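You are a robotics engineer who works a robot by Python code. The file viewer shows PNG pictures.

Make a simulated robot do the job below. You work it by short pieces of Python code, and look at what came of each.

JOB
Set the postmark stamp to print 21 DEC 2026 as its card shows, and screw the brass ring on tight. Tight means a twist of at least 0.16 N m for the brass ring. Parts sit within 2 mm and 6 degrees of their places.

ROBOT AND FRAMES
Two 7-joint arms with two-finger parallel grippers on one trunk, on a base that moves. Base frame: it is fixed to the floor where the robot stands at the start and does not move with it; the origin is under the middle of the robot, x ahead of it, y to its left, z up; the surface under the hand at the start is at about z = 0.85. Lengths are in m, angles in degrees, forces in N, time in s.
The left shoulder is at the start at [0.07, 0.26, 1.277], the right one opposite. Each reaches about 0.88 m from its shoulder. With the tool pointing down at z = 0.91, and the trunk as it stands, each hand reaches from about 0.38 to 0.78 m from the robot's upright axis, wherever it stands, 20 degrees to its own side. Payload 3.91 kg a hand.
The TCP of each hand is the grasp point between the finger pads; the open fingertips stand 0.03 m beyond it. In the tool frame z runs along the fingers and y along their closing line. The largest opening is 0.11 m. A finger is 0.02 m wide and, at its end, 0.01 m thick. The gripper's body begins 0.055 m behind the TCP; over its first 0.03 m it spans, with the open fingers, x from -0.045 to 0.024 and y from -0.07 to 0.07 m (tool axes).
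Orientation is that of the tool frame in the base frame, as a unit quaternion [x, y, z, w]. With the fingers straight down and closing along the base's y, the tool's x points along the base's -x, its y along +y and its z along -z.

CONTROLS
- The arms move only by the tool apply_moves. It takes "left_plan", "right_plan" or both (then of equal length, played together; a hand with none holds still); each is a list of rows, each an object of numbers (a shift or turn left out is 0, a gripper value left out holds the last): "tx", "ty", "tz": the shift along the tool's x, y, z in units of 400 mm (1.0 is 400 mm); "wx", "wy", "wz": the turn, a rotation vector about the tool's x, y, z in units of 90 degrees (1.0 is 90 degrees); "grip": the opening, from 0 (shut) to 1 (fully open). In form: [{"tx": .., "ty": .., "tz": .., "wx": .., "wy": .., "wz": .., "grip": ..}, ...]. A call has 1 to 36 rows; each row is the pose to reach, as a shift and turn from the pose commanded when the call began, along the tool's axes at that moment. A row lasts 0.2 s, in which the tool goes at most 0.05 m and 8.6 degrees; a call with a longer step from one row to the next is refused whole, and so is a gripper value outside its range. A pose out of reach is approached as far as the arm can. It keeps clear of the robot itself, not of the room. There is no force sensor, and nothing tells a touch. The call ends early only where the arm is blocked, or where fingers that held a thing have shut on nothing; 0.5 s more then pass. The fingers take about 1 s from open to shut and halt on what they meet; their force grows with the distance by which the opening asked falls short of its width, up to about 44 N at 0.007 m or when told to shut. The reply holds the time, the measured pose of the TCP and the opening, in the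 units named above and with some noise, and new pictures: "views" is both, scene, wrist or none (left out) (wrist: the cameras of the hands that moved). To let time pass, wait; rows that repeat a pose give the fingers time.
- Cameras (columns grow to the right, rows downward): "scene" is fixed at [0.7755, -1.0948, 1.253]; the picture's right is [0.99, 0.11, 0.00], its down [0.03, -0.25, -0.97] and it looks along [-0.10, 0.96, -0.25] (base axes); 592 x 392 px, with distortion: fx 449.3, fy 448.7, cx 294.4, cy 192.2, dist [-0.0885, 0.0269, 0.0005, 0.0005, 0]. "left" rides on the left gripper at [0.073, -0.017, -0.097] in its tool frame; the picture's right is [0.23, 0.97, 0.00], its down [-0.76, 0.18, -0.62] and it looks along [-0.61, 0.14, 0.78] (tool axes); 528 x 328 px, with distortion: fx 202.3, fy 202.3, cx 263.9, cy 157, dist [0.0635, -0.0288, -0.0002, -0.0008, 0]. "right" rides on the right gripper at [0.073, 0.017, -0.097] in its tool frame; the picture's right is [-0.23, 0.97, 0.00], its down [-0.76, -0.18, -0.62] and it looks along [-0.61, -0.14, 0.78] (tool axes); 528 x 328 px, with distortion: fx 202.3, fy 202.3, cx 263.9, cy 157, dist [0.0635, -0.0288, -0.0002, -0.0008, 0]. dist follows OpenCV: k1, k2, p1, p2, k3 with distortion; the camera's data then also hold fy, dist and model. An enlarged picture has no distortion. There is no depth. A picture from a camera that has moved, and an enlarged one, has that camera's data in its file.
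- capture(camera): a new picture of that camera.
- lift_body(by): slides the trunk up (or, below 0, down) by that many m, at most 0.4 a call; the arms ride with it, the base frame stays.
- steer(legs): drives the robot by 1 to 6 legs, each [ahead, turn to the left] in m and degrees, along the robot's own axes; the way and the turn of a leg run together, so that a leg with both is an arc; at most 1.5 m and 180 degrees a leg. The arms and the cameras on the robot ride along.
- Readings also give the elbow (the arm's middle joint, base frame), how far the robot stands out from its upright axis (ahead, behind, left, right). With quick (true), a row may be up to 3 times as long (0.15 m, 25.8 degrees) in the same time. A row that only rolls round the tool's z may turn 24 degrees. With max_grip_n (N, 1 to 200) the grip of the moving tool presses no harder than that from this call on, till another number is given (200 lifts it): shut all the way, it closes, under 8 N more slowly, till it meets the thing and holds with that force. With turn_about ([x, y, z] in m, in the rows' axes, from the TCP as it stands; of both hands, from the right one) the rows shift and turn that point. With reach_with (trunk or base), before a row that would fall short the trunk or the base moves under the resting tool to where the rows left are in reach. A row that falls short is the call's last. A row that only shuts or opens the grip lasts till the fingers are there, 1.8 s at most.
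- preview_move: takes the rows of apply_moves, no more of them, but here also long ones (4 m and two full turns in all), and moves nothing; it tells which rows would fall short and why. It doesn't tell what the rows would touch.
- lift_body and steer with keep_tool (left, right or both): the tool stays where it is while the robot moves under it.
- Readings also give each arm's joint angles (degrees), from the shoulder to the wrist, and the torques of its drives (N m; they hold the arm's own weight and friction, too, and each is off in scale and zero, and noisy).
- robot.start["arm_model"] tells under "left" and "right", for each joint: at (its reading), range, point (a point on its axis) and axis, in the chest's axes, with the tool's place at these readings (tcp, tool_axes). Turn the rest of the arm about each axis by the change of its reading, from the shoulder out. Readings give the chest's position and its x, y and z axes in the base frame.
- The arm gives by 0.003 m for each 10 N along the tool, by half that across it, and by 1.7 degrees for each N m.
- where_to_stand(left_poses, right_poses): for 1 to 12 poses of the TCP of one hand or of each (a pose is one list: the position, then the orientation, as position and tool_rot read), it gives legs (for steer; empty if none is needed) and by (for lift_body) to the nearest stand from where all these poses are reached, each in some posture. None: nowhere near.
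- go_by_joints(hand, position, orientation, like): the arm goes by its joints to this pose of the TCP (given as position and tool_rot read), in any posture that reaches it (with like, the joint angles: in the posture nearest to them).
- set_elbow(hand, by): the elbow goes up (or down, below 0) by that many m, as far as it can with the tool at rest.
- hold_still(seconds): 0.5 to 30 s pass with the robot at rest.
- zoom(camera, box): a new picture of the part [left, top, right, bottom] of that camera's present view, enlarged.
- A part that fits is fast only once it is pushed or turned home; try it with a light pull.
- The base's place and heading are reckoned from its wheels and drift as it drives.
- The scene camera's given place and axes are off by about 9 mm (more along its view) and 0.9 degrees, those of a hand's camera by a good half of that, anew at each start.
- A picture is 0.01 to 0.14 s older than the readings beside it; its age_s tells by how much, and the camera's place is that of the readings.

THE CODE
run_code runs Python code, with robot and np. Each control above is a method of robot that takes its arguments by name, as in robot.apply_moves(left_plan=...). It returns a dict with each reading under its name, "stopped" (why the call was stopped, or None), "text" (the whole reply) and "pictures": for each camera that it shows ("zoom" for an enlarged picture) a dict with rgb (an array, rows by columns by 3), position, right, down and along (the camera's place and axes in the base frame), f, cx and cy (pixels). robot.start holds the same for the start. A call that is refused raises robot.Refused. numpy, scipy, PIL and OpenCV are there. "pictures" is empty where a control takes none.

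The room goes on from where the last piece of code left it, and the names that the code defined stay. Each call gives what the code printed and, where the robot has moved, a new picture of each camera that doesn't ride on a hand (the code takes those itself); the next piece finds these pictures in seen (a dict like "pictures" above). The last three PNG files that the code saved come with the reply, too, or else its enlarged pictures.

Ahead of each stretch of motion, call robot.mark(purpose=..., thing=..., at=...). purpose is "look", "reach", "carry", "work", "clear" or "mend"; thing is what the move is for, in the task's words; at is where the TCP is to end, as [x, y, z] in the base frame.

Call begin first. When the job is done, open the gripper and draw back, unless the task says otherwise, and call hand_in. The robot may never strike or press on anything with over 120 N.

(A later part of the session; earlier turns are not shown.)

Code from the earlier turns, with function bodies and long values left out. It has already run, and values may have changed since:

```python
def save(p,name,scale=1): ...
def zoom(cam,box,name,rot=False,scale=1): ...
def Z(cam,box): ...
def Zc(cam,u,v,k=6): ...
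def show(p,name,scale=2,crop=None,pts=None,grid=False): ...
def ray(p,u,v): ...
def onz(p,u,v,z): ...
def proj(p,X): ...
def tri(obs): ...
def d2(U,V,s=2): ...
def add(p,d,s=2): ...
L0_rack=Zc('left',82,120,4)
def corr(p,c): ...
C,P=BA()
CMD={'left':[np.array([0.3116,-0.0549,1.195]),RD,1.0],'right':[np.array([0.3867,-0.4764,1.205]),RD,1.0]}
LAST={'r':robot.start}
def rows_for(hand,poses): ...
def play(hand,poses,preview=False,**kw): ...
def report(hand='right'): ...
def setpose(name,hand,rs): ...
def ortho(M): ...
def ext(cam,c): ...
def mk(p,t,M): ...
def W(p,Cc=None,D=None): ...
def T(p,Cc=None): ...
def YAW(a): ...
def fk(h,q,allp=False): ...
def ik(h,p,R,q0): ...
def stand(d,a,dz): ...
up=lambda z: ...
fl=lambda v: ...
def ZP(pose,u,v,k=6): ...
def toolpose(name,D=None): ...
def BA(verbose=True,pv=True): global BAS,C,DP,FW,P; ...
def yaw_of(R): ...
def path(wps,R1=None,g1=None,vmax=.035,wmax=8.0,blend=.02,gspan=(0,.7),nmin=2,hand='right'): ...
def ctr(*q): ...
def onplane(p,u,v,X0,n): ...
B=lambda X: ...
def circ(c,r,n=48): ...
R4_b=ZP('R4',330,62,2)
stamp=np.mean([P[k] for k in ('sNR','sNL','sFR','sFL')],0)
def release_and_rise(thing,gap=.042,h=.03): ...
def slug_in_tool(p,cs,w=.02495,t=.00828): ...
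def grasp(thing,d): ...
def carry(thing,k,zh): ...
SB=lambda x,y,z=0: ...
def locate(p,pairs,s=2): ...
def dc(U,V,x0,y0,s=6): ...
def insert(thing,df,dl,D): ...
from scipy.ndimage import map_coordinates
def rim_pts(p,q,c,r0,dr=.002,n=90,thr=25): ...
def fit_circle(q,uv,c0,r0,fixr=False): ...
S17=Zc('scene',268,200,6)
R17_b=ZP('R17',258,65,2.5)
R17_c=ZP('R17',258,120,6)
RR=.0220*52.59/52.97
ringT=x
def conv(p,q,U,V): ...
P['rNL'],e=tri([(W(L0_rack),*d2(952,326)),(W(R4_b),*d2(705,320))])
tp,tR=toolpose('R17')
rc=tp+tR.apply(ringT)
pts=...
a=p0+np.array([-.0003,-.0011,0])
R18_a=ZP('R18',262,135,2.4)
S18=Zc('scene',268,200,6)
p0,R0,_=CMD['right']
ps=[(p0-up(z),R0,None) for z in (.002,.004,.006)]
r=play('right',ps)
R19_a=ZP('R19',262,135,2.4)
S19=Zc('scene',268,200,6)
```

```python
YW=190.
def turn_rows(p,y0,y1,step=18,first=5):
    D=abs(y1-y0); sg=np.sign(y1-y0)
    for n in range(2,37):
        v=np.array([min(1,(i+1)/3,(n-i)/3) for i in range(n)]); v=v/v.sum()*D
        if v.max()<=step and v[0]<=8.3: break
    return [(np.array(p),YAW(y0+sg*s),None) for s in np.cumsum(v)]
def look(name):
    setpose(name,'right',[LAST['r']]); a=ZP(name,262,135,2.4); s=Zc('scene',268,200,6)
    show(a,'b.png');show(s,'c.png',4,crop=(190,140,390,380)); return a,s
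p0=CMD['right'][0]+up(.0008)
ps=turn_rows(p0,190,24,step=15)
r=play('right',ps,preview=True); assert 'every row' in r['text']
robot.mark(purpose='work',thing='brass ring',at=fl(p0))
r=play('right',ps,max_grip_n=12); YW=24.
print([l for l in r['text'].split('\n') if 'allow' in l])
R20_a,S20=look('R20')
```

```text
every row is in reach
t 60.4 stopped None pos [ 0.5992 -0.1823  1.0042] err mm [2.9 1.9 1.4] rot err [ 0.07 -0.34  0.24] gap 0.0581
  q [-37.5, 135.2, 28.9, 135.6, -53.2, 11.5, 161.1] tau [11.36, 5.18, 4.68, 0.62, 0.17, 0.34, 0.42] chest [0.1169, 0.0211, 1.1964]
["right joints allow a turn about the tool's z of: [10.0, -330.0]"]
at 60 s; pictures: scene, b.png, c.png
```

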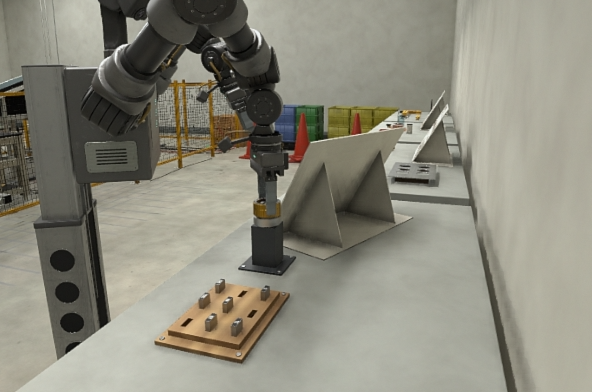

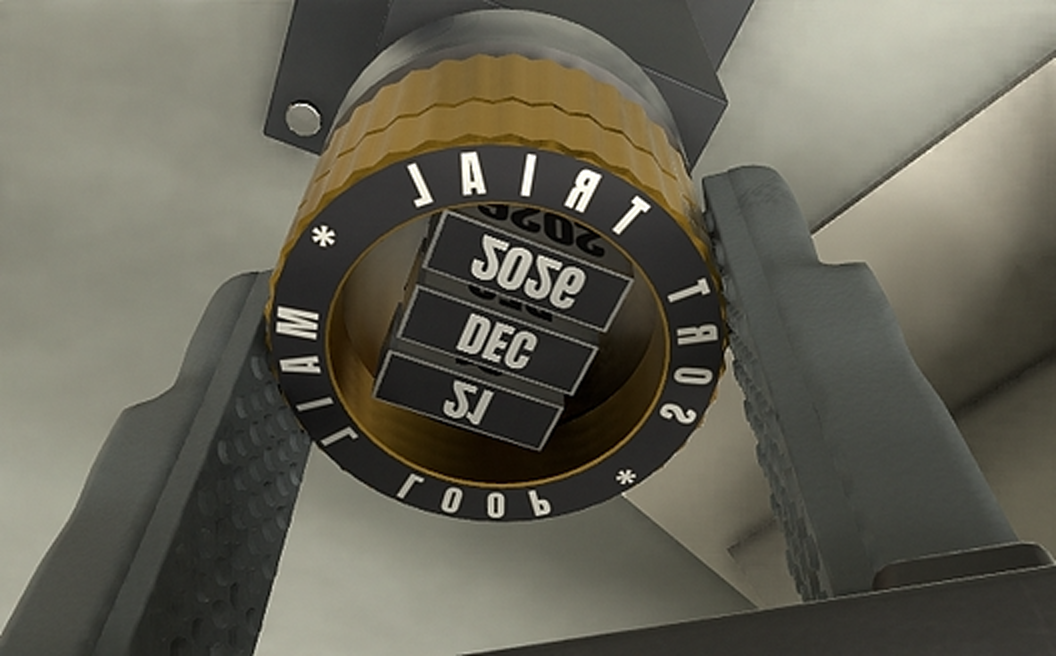

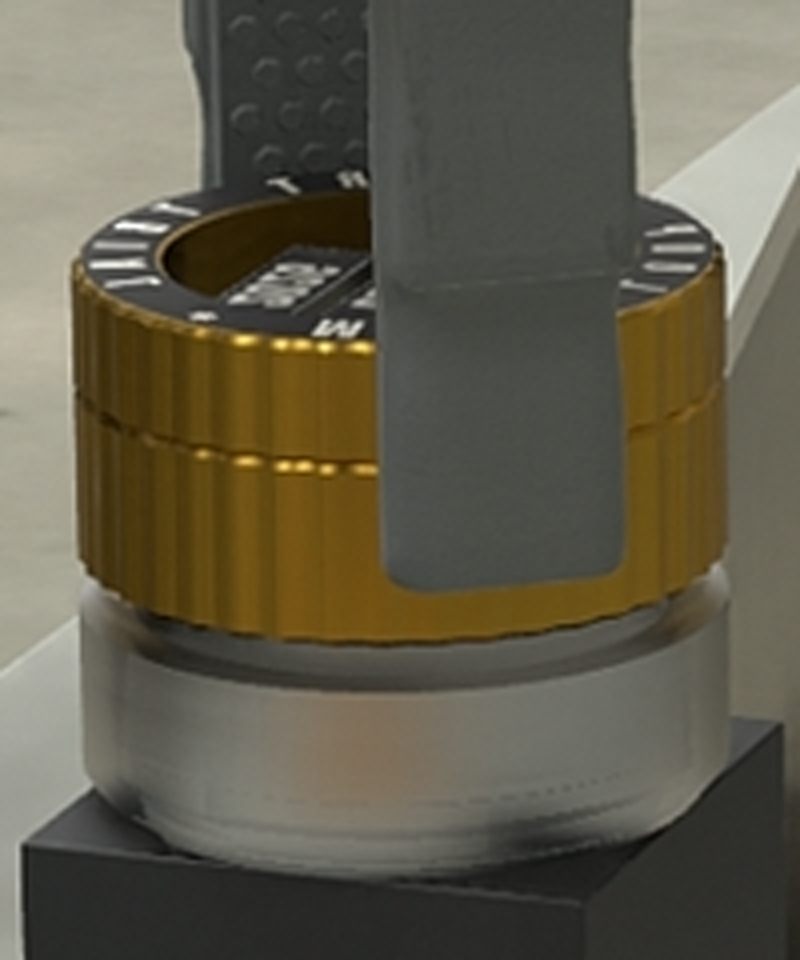

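```python
def ring_gap(s):
    im=s['rgb'].astype(float); y=(im[...,0]-im[...,2])[270:330,280:300].mean(1); h=(y[5:12].mean()+y[-8:].mean())/2
    i=np.argmax((y[:-1]>h)&(y[1:]<=h)&(np.arange(len(y)-1)>15)); return 270+i+(y[i]-h)/(y[i]-y[i+1])
def stroke(y0=192,y1=20,dz=.0007,dxy=(0,0),N=12,step=18):
    global YW
    p=CMD['right'][0]+[*dxy,0]
    ps=[(CMD['right'][0],CMD['right'][1],.074/.11)]+turn_rows(p,YW,y0,step=23.5)+[(p,YAW(y0),0.0)]
    robot.mark(purpose='reach',thing='brass ring',at=fl(p))
    r=play('right',ps,max_grip_n=N); YW=y0
    assert r['stopped'] is None and .055<r['right_finger_gap']<.062
    a0=Zc('right',262,135,2.4); show(a0,'a.png')
    p=p-up(dz); robot.mark(purpose='work',thing='brass ring',at=fl(p))
    r=play('right',turn_rows(p,y0,y1,step=step)); YW=y1
    return a0
a0=stroke(dxy=(.0004,.0003))
R21_a,S21=look('R21'); print([ring_gap(s).round(2) for s in (S18,S19,S20,S21)])
```

```text
t 64.7 stopped None pos [ 0.5993 -0.1833  1.0016] err mm [ 2.6  0.6 -1.2] rot err [-0.1  -0.13  0.17] gap 0.0589
  q [-38.7, 134.2, 30.8, 135.6, -55.0, 11.4, -6.6] tau [12.42, 5.49, 6.09, -0.86, -0.27, 0.13, 0.41] chest [0.117, 0.021, 1.1961]
t 67.5 stopped None pos [ 0.5973 -0.182   1.0019] err mm [ 0.6  1.9 -0.2] rot err [ 0.09  0.13 -0.19] gap 0.0589
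  q [-38.3, 135.0, 28.7, 135.3, -52.9, 11.2, 165.1] tau [12.1, 5.74, 5.18, -0.32, -0.06, 0.27, 0.34] chest [0.1165, 0.0212, 1.1968]
[np.float64(292.13), np.float64(300.33), np.float64(300.88), np.float64(303.35)]
at 67 s; pictures: scene, a.png, b.png, c.png
```

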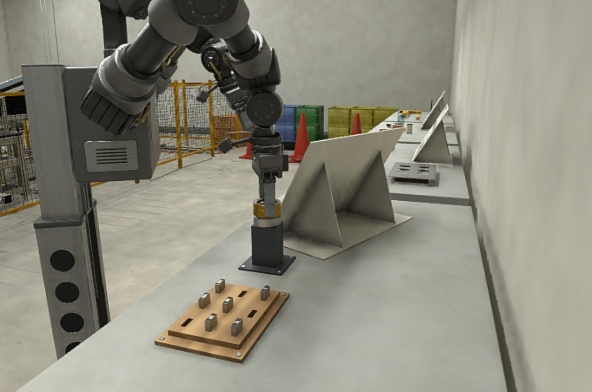

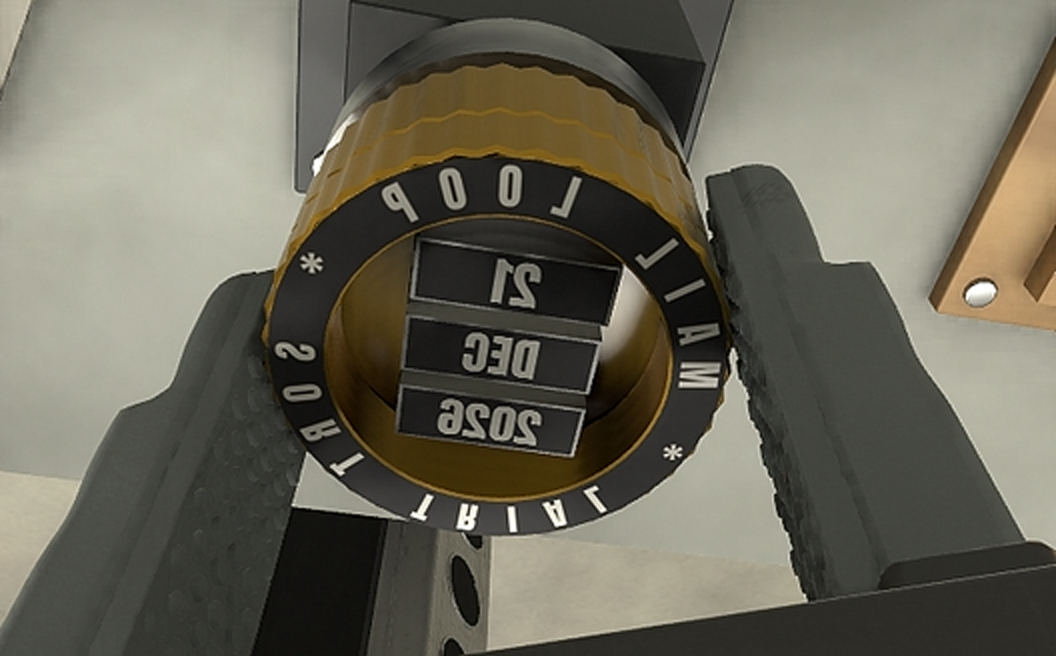

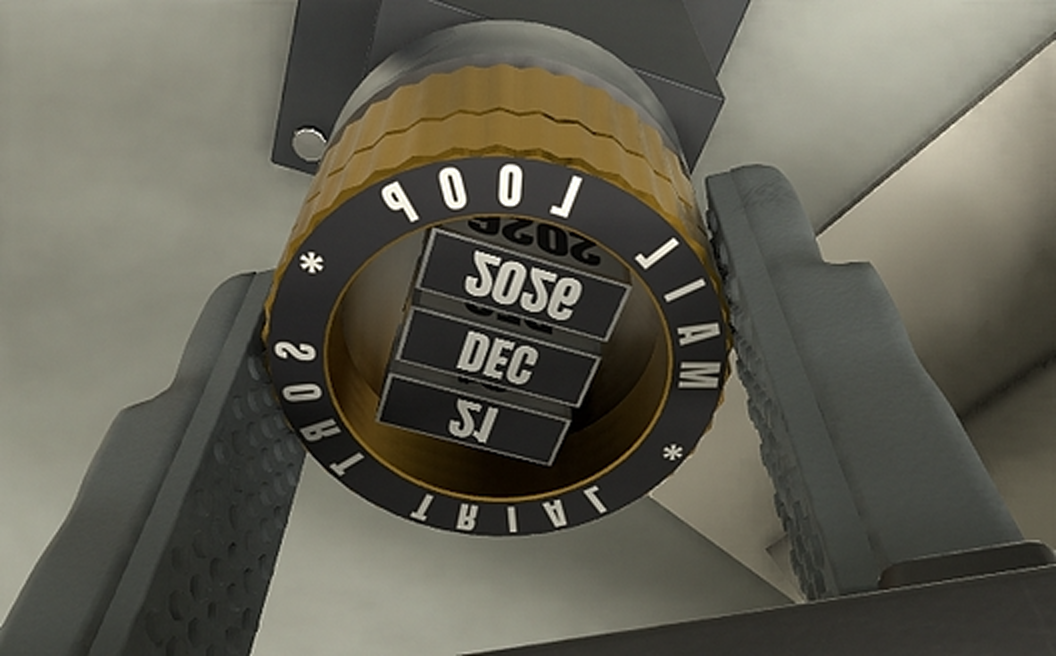

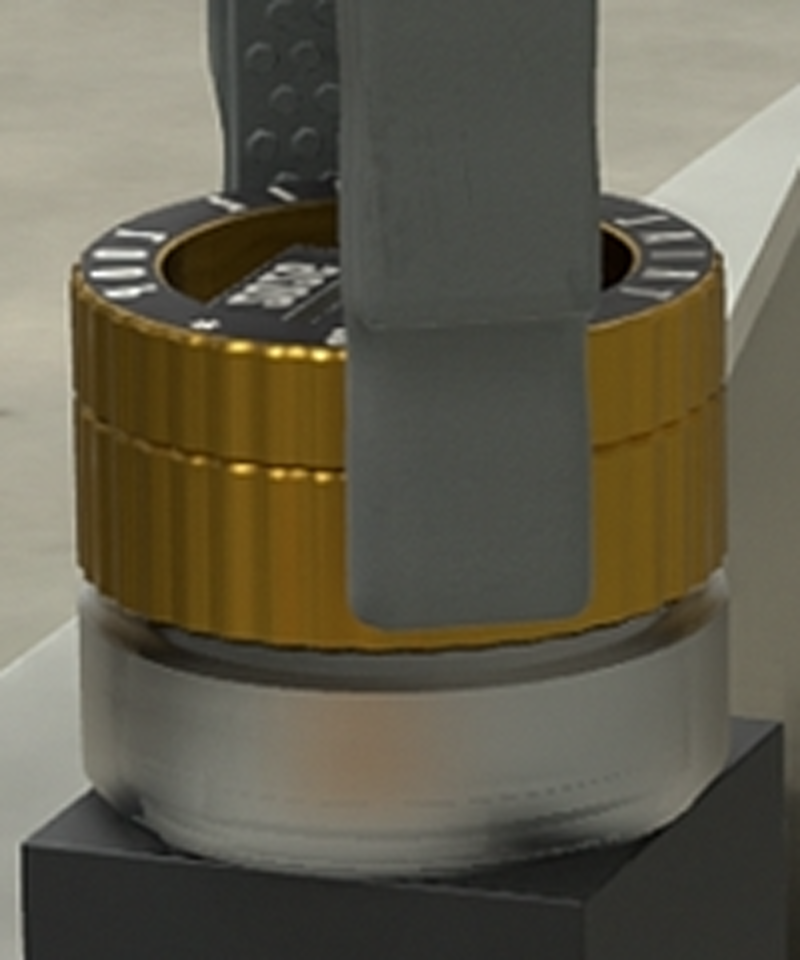

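```python
def band(p):
    q=T(p); c0=np.array([0,0,.008])
    for it in range(2):
        uv=rim_pts(p,q,c0,RR,dr=.003); c0,e,n=fit_circle(q,uv,c0,RR,True)
    im=p['rgb'].astype(float)[...,2]; A=np.radians(np.arange(0,360,.25)); out=[]
    for rr in np.linspace(.0235,.028,8):
        uv=proj(q,c0+np.c_[rr*np.cos(A),rr*np.sin(A),0*A]); out.append(map_coordinates(im,[uv[:,1],uv[:,0]],order=1))
    b=np.array(out); from scipy.ndimage import gaussian_filter1d
    return b-gaussian_filter1d(b,30,axis=1,mode='wrap'),c0
def slip(p0,p1):
    a,c0=band(p0);b,c1=band(p1); cc=np.fft.irfft((np.fft.rfft(b,axis=1)*np.conj(np.fft.rfft(a,axis=1))).sum(0)); s=np.argmax(cc)*.25
    return (s+180)%360-180,(c0*1e3).round(1),(c1*1e3).round(1)
print(slip(a0,R21_a),slip(R20_a,a0))
a0=stroke(dz=.0005)
R22_a,S22=look('R22'); print(ring_gap(S22),slip(a0,R22_a),slip(R21_a,a0))
```

```text
(np.float64(0.0), array([-0.4, -0.1,  8.5]), array([-0.2, -0.1,  8.2])) (np.float64(167.75), array([ 0.1, -0.1, 10.8]), array([-0.4, -0.1,  8.5]))
t 71.8 stopped None pos [ 0.5978 -0.1822  1.0015] err mm [ 1.1  1.7 -0.6] rot err [ 0.01 -0.11  0.17] gap 0.0586
  q [-39.2, 133.8, 31.2, 135.5, -55.3, 11.3, -6.9] tau [12.09, 5.58, 6.25, -2.06, -0.34, -0.09, 0.3] chest [0.1175, 0.0207, 1.1959]
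t 74.6 stopped None pos [ 0.5987 -0.1824  1.0008] err mm [ 2.   1.5 -0.8] rot err [ 0.13 -0.09 -0.08] gap 0.0586
  q [-38.4, 135.0, 28.9, 135.5, -53.0, 10.9, 165.2] tau [12.13, 5.83, 5.77, -1.07, -0.21, 0.23, 0.4] chest [0.1177, 0.0208, 1.1967]
305.3112136803874 (np.float64(0.0), array([ 0.1, -0.1,  8.3]), array([ 0.1, -0.1,  8.2])) (np.float64(172.5), array([-0.2, -0.1,  8.2]), array([ 0.1, -0.1,  8.3]))
at 75 s; pictures: scene, a.png, b.png, c.png
```

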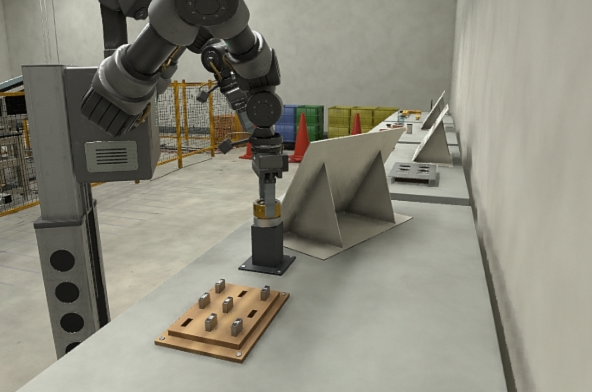

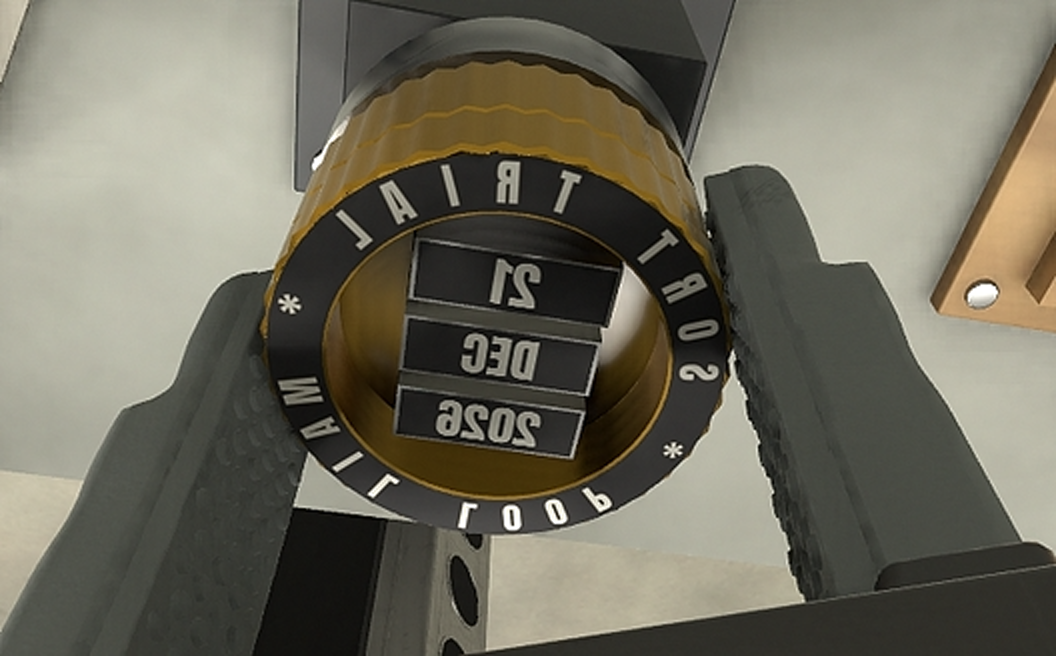

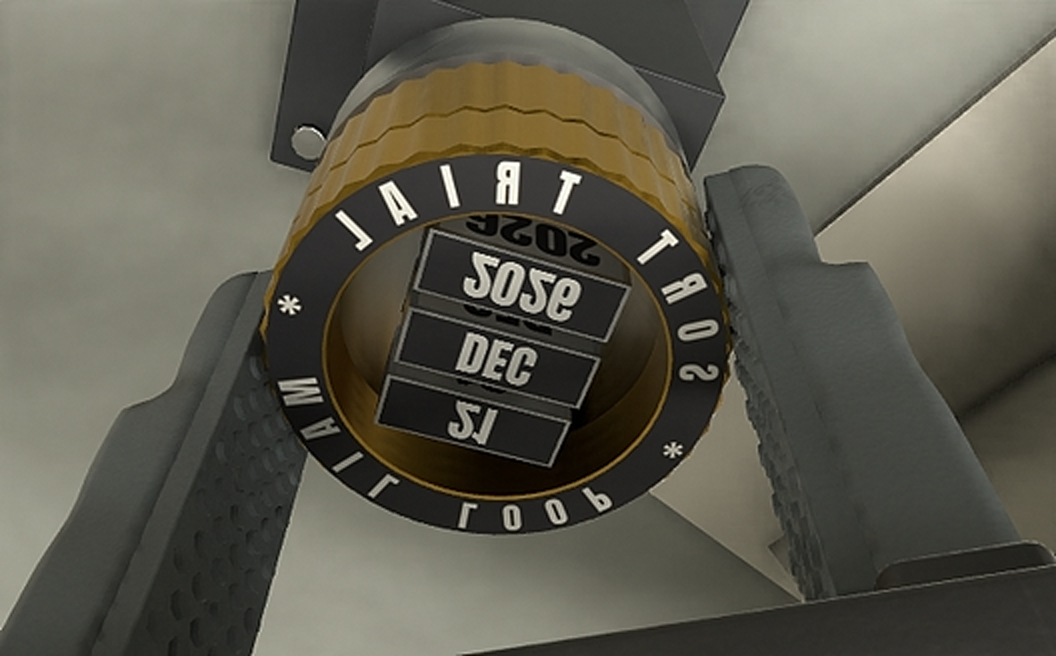

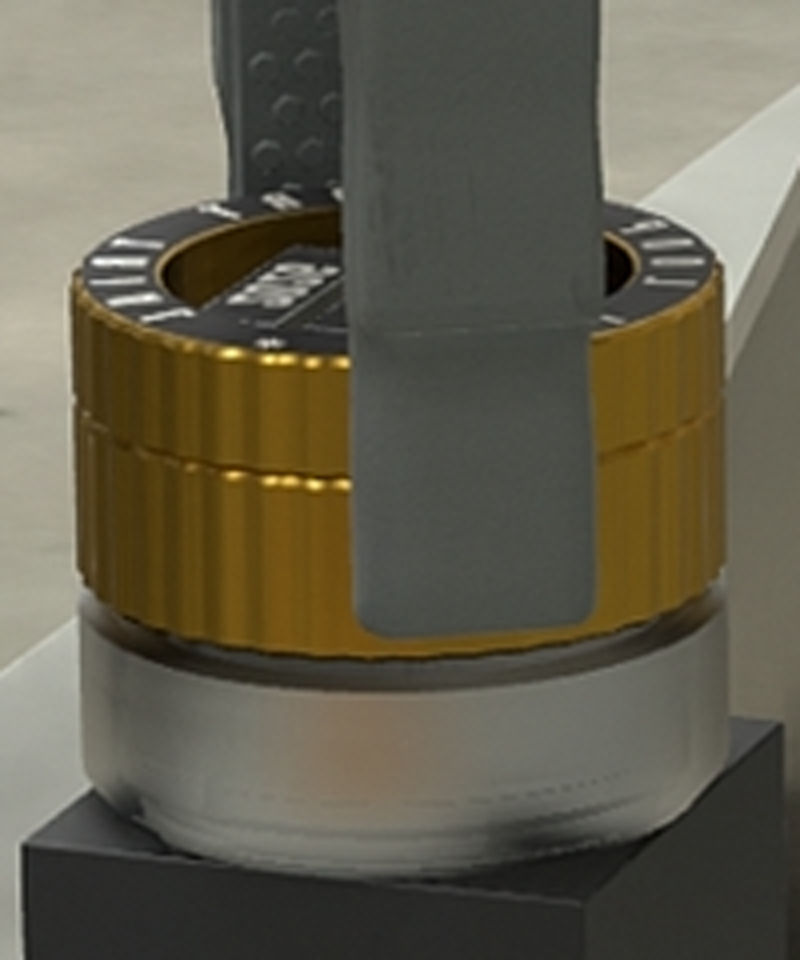

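```python
a0=stroke(dz=.0006)
R23_a,S23=look('R23'); print(ring_gap(S23),slip(a0,R23_a),slip(R22_a,a0))
```

```text
t 78.9 stopped None pos [ 0.598  -0.1836  1.0013] err mm [ 1.3  0.3 -0.3] rot err [-0.01  0.11  0.05] gap 0.0583
  q [-39.3, 133.7, 31.0, 135.3, -55.1, 11.4, -6.9] tau [11.82, 5.89, 6.18, -2.01, -0.54, -0.14, 0.4] chest [0.1171, 0.02, 1.1957]
t 81.7 stopped None pos [ 0.5979 -0.1824  1.0007] err mm [ 1.2  1.5 -0.3] rot err [ 0.02 -0.11 -0.08] gap 0.0583
  q [-38.1, 135.5, 28.3, 135.7, -52.5, 10.7, 165.4] tau [12.48, 5.86, 6.0, -1.01, -0.25, 0.16, 0.34] chest [0.1179, 0.0201, 1.1969]
307.59274781341105 (np.float64(0.0), array([-0.3, -0.1,  8.6]), array([-0.3, -0.1,  8.5])) (np.float64(172.25), array([ 0.1, -0.1,  8.2]), array([-0.3, -0.1,  8.6]))
at 82 s; pictures: scene, a.png, b.png, c.png
```

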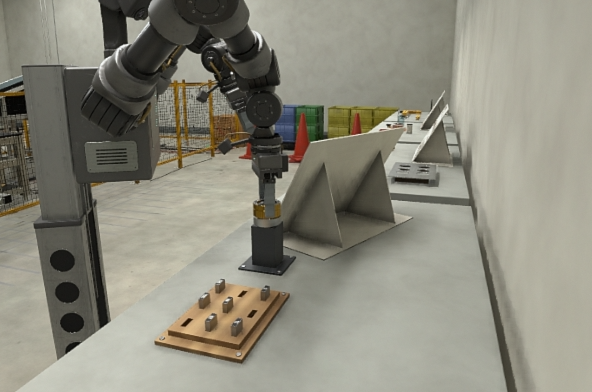

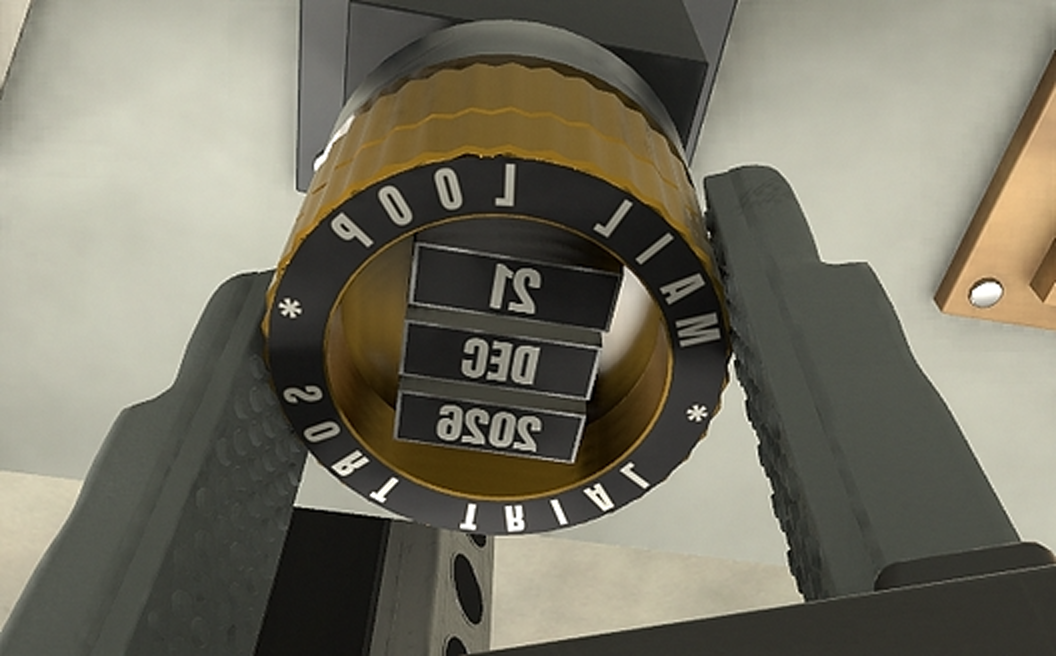

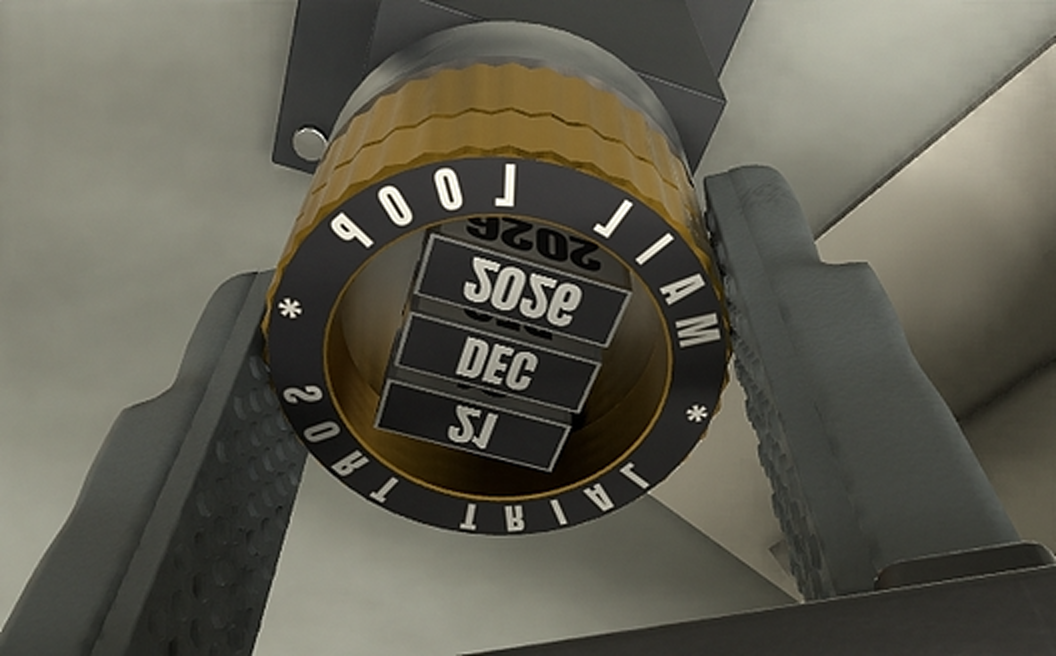

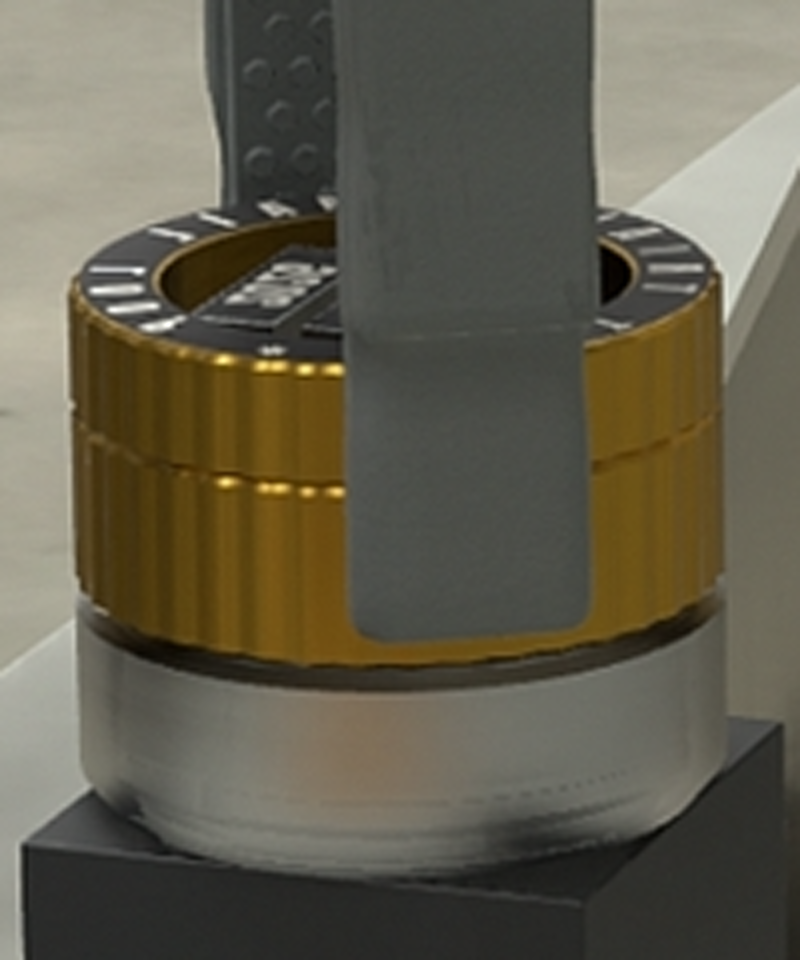

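```python
def stroke2(y0=192,ys=(135,78,20),dz=.0006,N=9):
    global YW
    p=CMD['right'][0]
    ps=[(p,CMD['right'][1],.074/.11)]+turn_rows(p,YW,y0,step=23.5)+[(p,YAW(y0),0.0)]
    robot.mark(purpose='reach',thing='brass ring',at=fl(p))
    r=play('right',ps,max_grip_n=N); YW=y0
    assert r['stopped'] is None and .055<r['right_finger_gap']<.062
    a0=Zc('right',262,135,2.4); show(a0,'a.png')
    p=p-up(dz); robot.mark(purpose='work',thing='brass ring',at=fl(p))
    for y in ys:
        r=play('right',turn_rows(p,YW,y,step=20)); YW=y
        if r['stopped'] or abs(r['right_joint torques'][6]-.36)>.13: break
    return a0
a0=stroke2()
R24_a,S24=look('R24'); print(YW,ring_gap(S24),slip(a0,R24_a),slip(R23_a,a0))
```

```text
t 86.1 stopped None pos [ 0.5979 -0.1825  1.0007] err mm [ 1.2  1.4 -0.3] rot err [0.11 0.01 0.17] gap 0.059
  q [-39.5, 133.9, 30.9, 135.4, -54.9, 11.0, -7.0] tau [11.89, 5.5, 6.28, -2.45, -0.34, -0.18, 0.32] chest [0.1164, 0.021, 1.1962]
t 87.4 stopped None pos [ 0.5978 -0.1825  1.0004] err mm [ 1.1  1.4 -0. ] rot err [ 0.11 -0.04 -0.03] gap 0.059
  q [-39.0, 134.4, 30.0, 135.6, -54.1, 10.8, 50.4] tau [11.8, 5.73, 5.15, -0.62, -0.22, 0.31, 0.39] chest [0.1173, 0.0213, 1.195]
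t 88.7 stopped None pos [ 0.5978 -0.1825  1.0002] err mm [ 1.1  1.4 -0.2] rot err [ 0.07 -0.09 -0.5 ] gap 0.059
  q [-38.5, 134.8, 29.0, 135.5, -53.3, 10.8, 107.5] tau [12.19, 4.91, 4.81, -0.44, -0.67, 0.12, 0.45] chest [0.1171, 0.0217, 1.1946]
t 90.1 stopped None pos [ 0.5987 -0.1837  1.0002] err mm [ 2.   0.2 -0.2] rot err [-0.09 -0.13 -0.3 ] gap 0.059
  q [-38.9, 134.7, 29.6, 135.6, -53.7, 10.7, 165.7] tau [12.2, 5.79, 5.91, -1.03, -0.69, 0.09, 0.33] chest [0.1176, 0.021, 1.1953]
20 310.0892857142857 (np.float64(0.0), array([-0.3, -0.1,  8.4]), array([-0.4, -0.1,  8.4])) (np.float64(172.25), array([-0.3, -0.1,  8.5]), array([-0.3, -0.1,  8.4]))
at 90 s; pictures: scene, a.png, b.png, c.png
```

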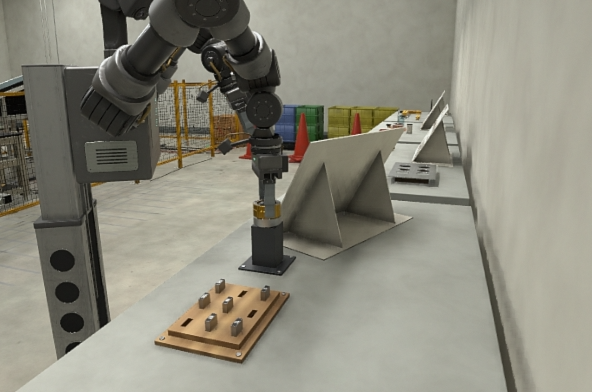

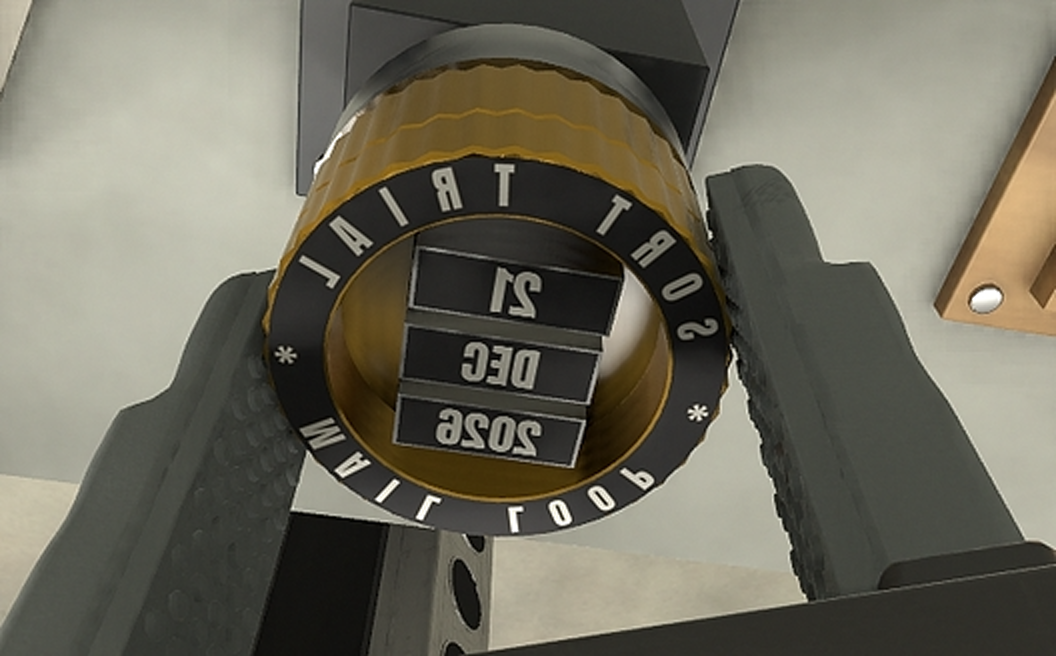

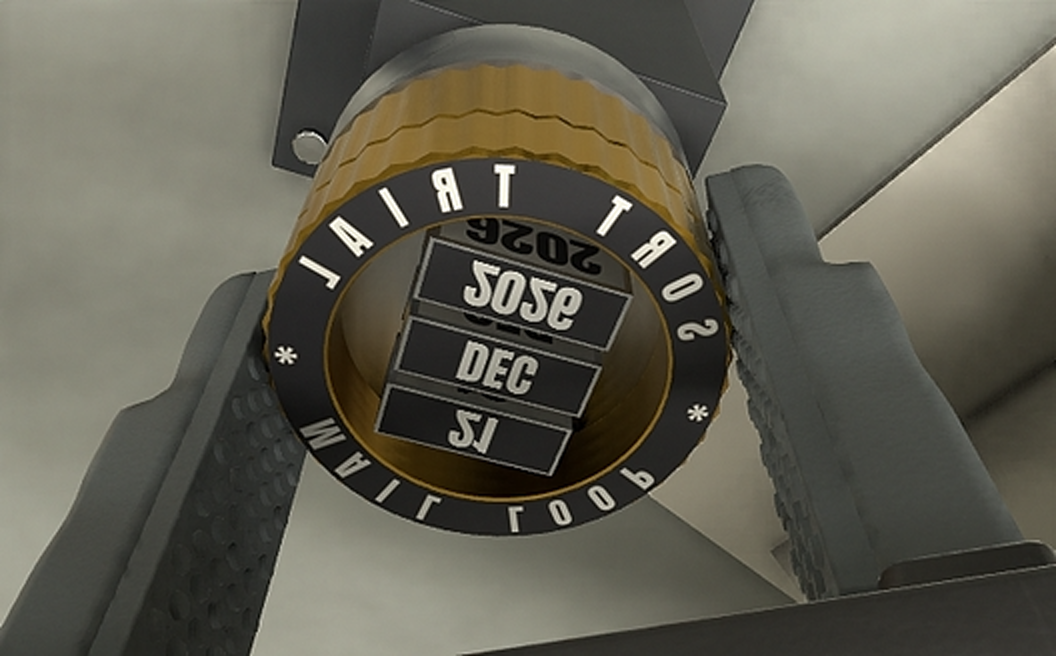

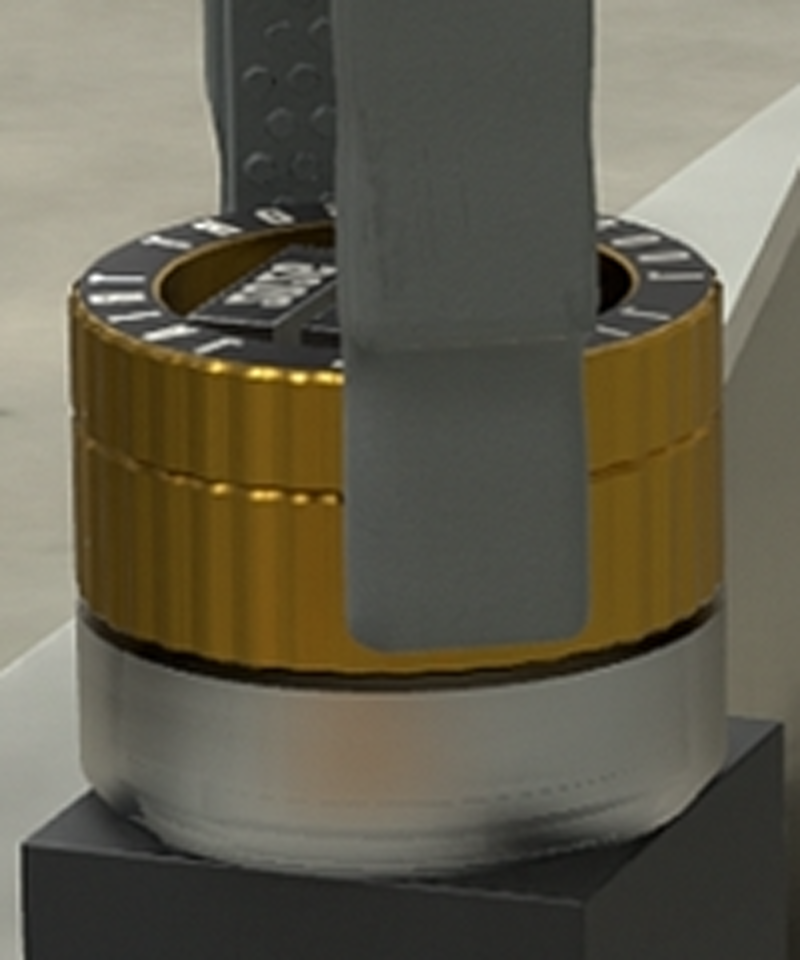

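```python
a0=stroke2()
R25_a,S25=look('R25'); print(YW,ring_gap(S25),slip(a0,R25_a),slip(R24_a,a0))
```

```text
t 94.3 stopped None pos [ 0.5989 -0.1822  1.0003] err mm [ 2.2  1.7 -0.1] rot err [ 0.13 -0.1   0.17] gap 0.0584
  q [-39.2, 133.9, 30.8, 135.5, -54.9, 11.0, -7.0] tau [12.11, 5.59, 5.81, -0.35, -0.33, 0.24, 0.4] chest [0.1172, 0.0213, 1.1946]
t 95.7 stopped None pos [ 0.5988 -0.1821  1.0001] err mm [2.1 1.8 0.3] rot err [-0.09 -0.21 -0.28] gap 0.0584
  q [-38.9, 134.5, 29.9, 135.7, -54.1, 10.7, 50.7] tau [11.71, 5.73, 5.04, -0.65, -0.18, 0.27, 0.34] chest [0.1172, 0.0213, 1.1948]
t 97.0 stopped None pos [ 0.5989 -0.1821  0.9998] err mm [ 2.2  1.8 -0. ] rot err [-0.09 -0.07 -0.02] gap 0.0584
  q [-38.7, 134.9, 29.2, 135.5, -53.3, 10.8, 107.3] tau [11.38, 5.36, 5.52, -0.51, -0.38, 0.25, 0.39] chest [0.117, 0.0209, 1.1948]
t 98.4 stopped None pos [ 0.5978 -0.1826  0.9996] err mm [ 1.1  1.3 -0.2] rot err [-0.11 -0.02 -0.42] gap 0.0584
  q [-38.3, 135.4, 28.4, 135.5, -52.7, 10.9, 165.7] tau [12.02, 5.68, 5.12, -0.36, -0.11, 0.27, 0.37] chest [0.1173, 0.0212, 1.1946]
20 196.73660714285722 (np.float64(-0.25), array([-0.4, -0.1,  9.2]), array([-0.3, -0.1,  9.1])) (np.float64(172.25), array([-0.4, -0.1,  8.4]), array([-0.4, -0.1,  9.2]))
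at 98 s; pictures: scene, a.png, b.png, c.png
```

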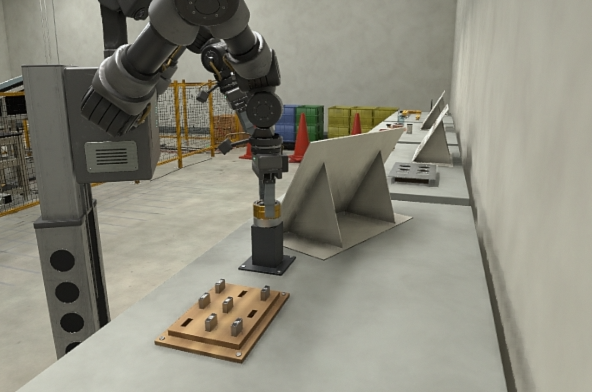

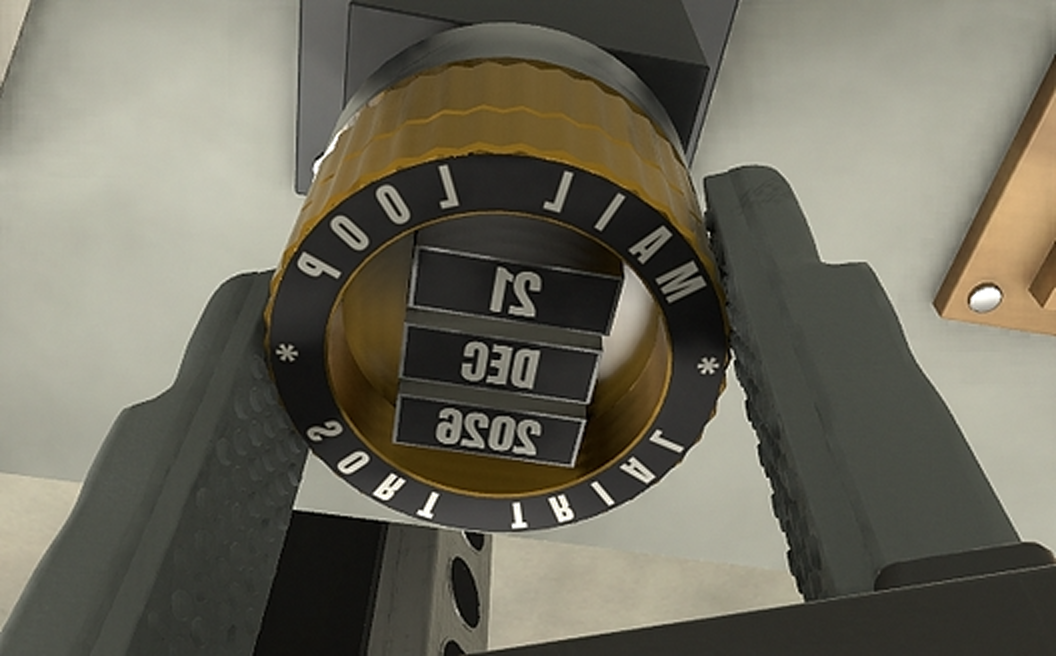

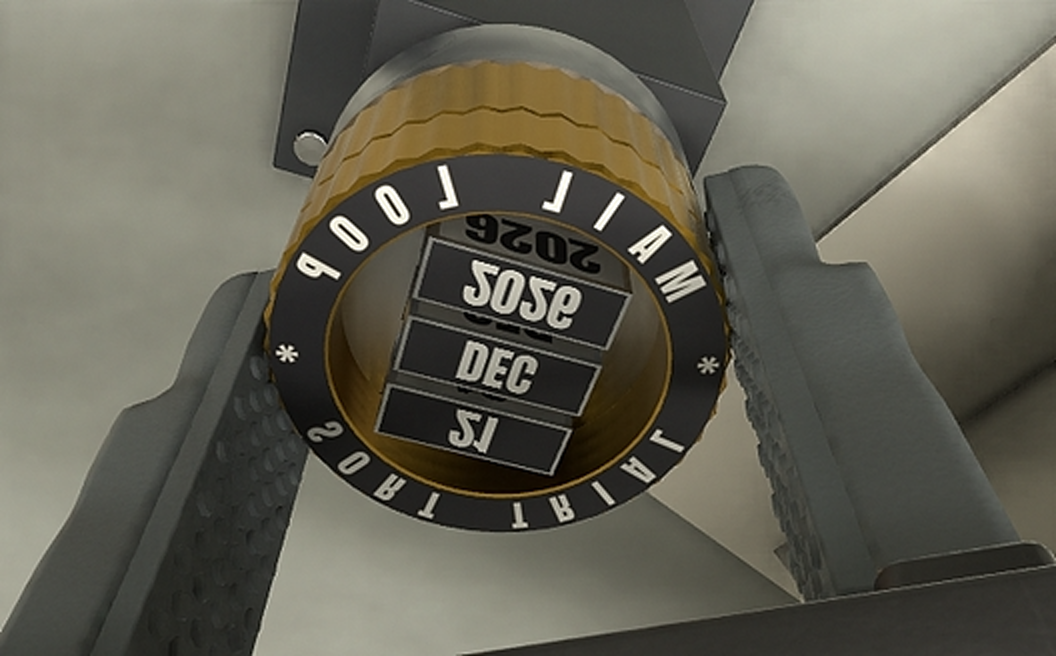

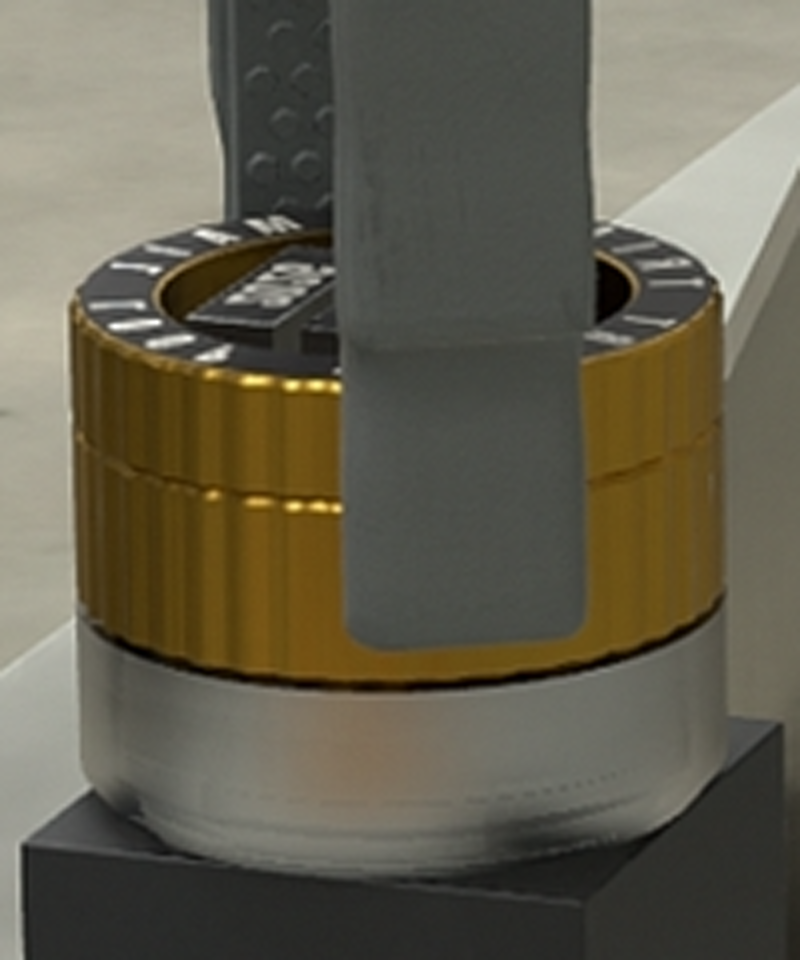

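```python
a0=stroke2(ys=(155,120,85,50,20),dz=.0004)
R26_a,S26=look('R26'); print(YW,slip(a0,R26_a),slip(R25_a,a0))
```

```text
t 102.7 stopped None pos [ 0.5979 -0.1846  0.9988] err mm [ 1.2 -0.7 -1. ] rot err [-0.01  0.11  0.06] gap 0.0585
  q [-39.8, 133.9, 31.1, 135.4, -55.1, 10.8, -6.8] tau [12.86, 5.85, 6.81, -2.54, -0.43, -0.3, 0.43] chest [0.1169, 0.0212, 1.1954]
t 103.8 stopped None pos [ 0.5982 -0.1842  0.9987] err mm [ 1.5 -0.3 -0.7] rot err [-0.09  0.14  0.29] gap 0.0585
  q [-39.5, 134.0, 30.9, 135.4, -54.9, 11.1, 30.1] tau [12.27, 5.58, 6.29, -1.62, -0.42, -0.02, 0.45] chest [0.1178, 0.0204, 1.1968]
t 105.0 stopped None pos [ 0.5987 -0.1822  0.9989] err mm [ 2.   1.7 -0.5] rot err [-0.06 -0.1   0.25] gap 0.0581
  q [-39.0, 134.7, 29.8, 135.6, -53.9, 10.8, 65.2] tau [12.03, 4.73, 4.63, -0.58, -0.91, 0.15, 0.5] chest [0.1167, 0.0206, 1.1958]
120 (np.float64(-17.75), array([-0.2, -0.1,  8.5]), array([ 0.3, -0.1,  8.6])) (np.float64(172.5), array([-0.3, -0.1,  9.1]), array([-0.2, -0.1,  8.5]))
at 105 s; pictures: scene, a.png, b.png, c.png
```

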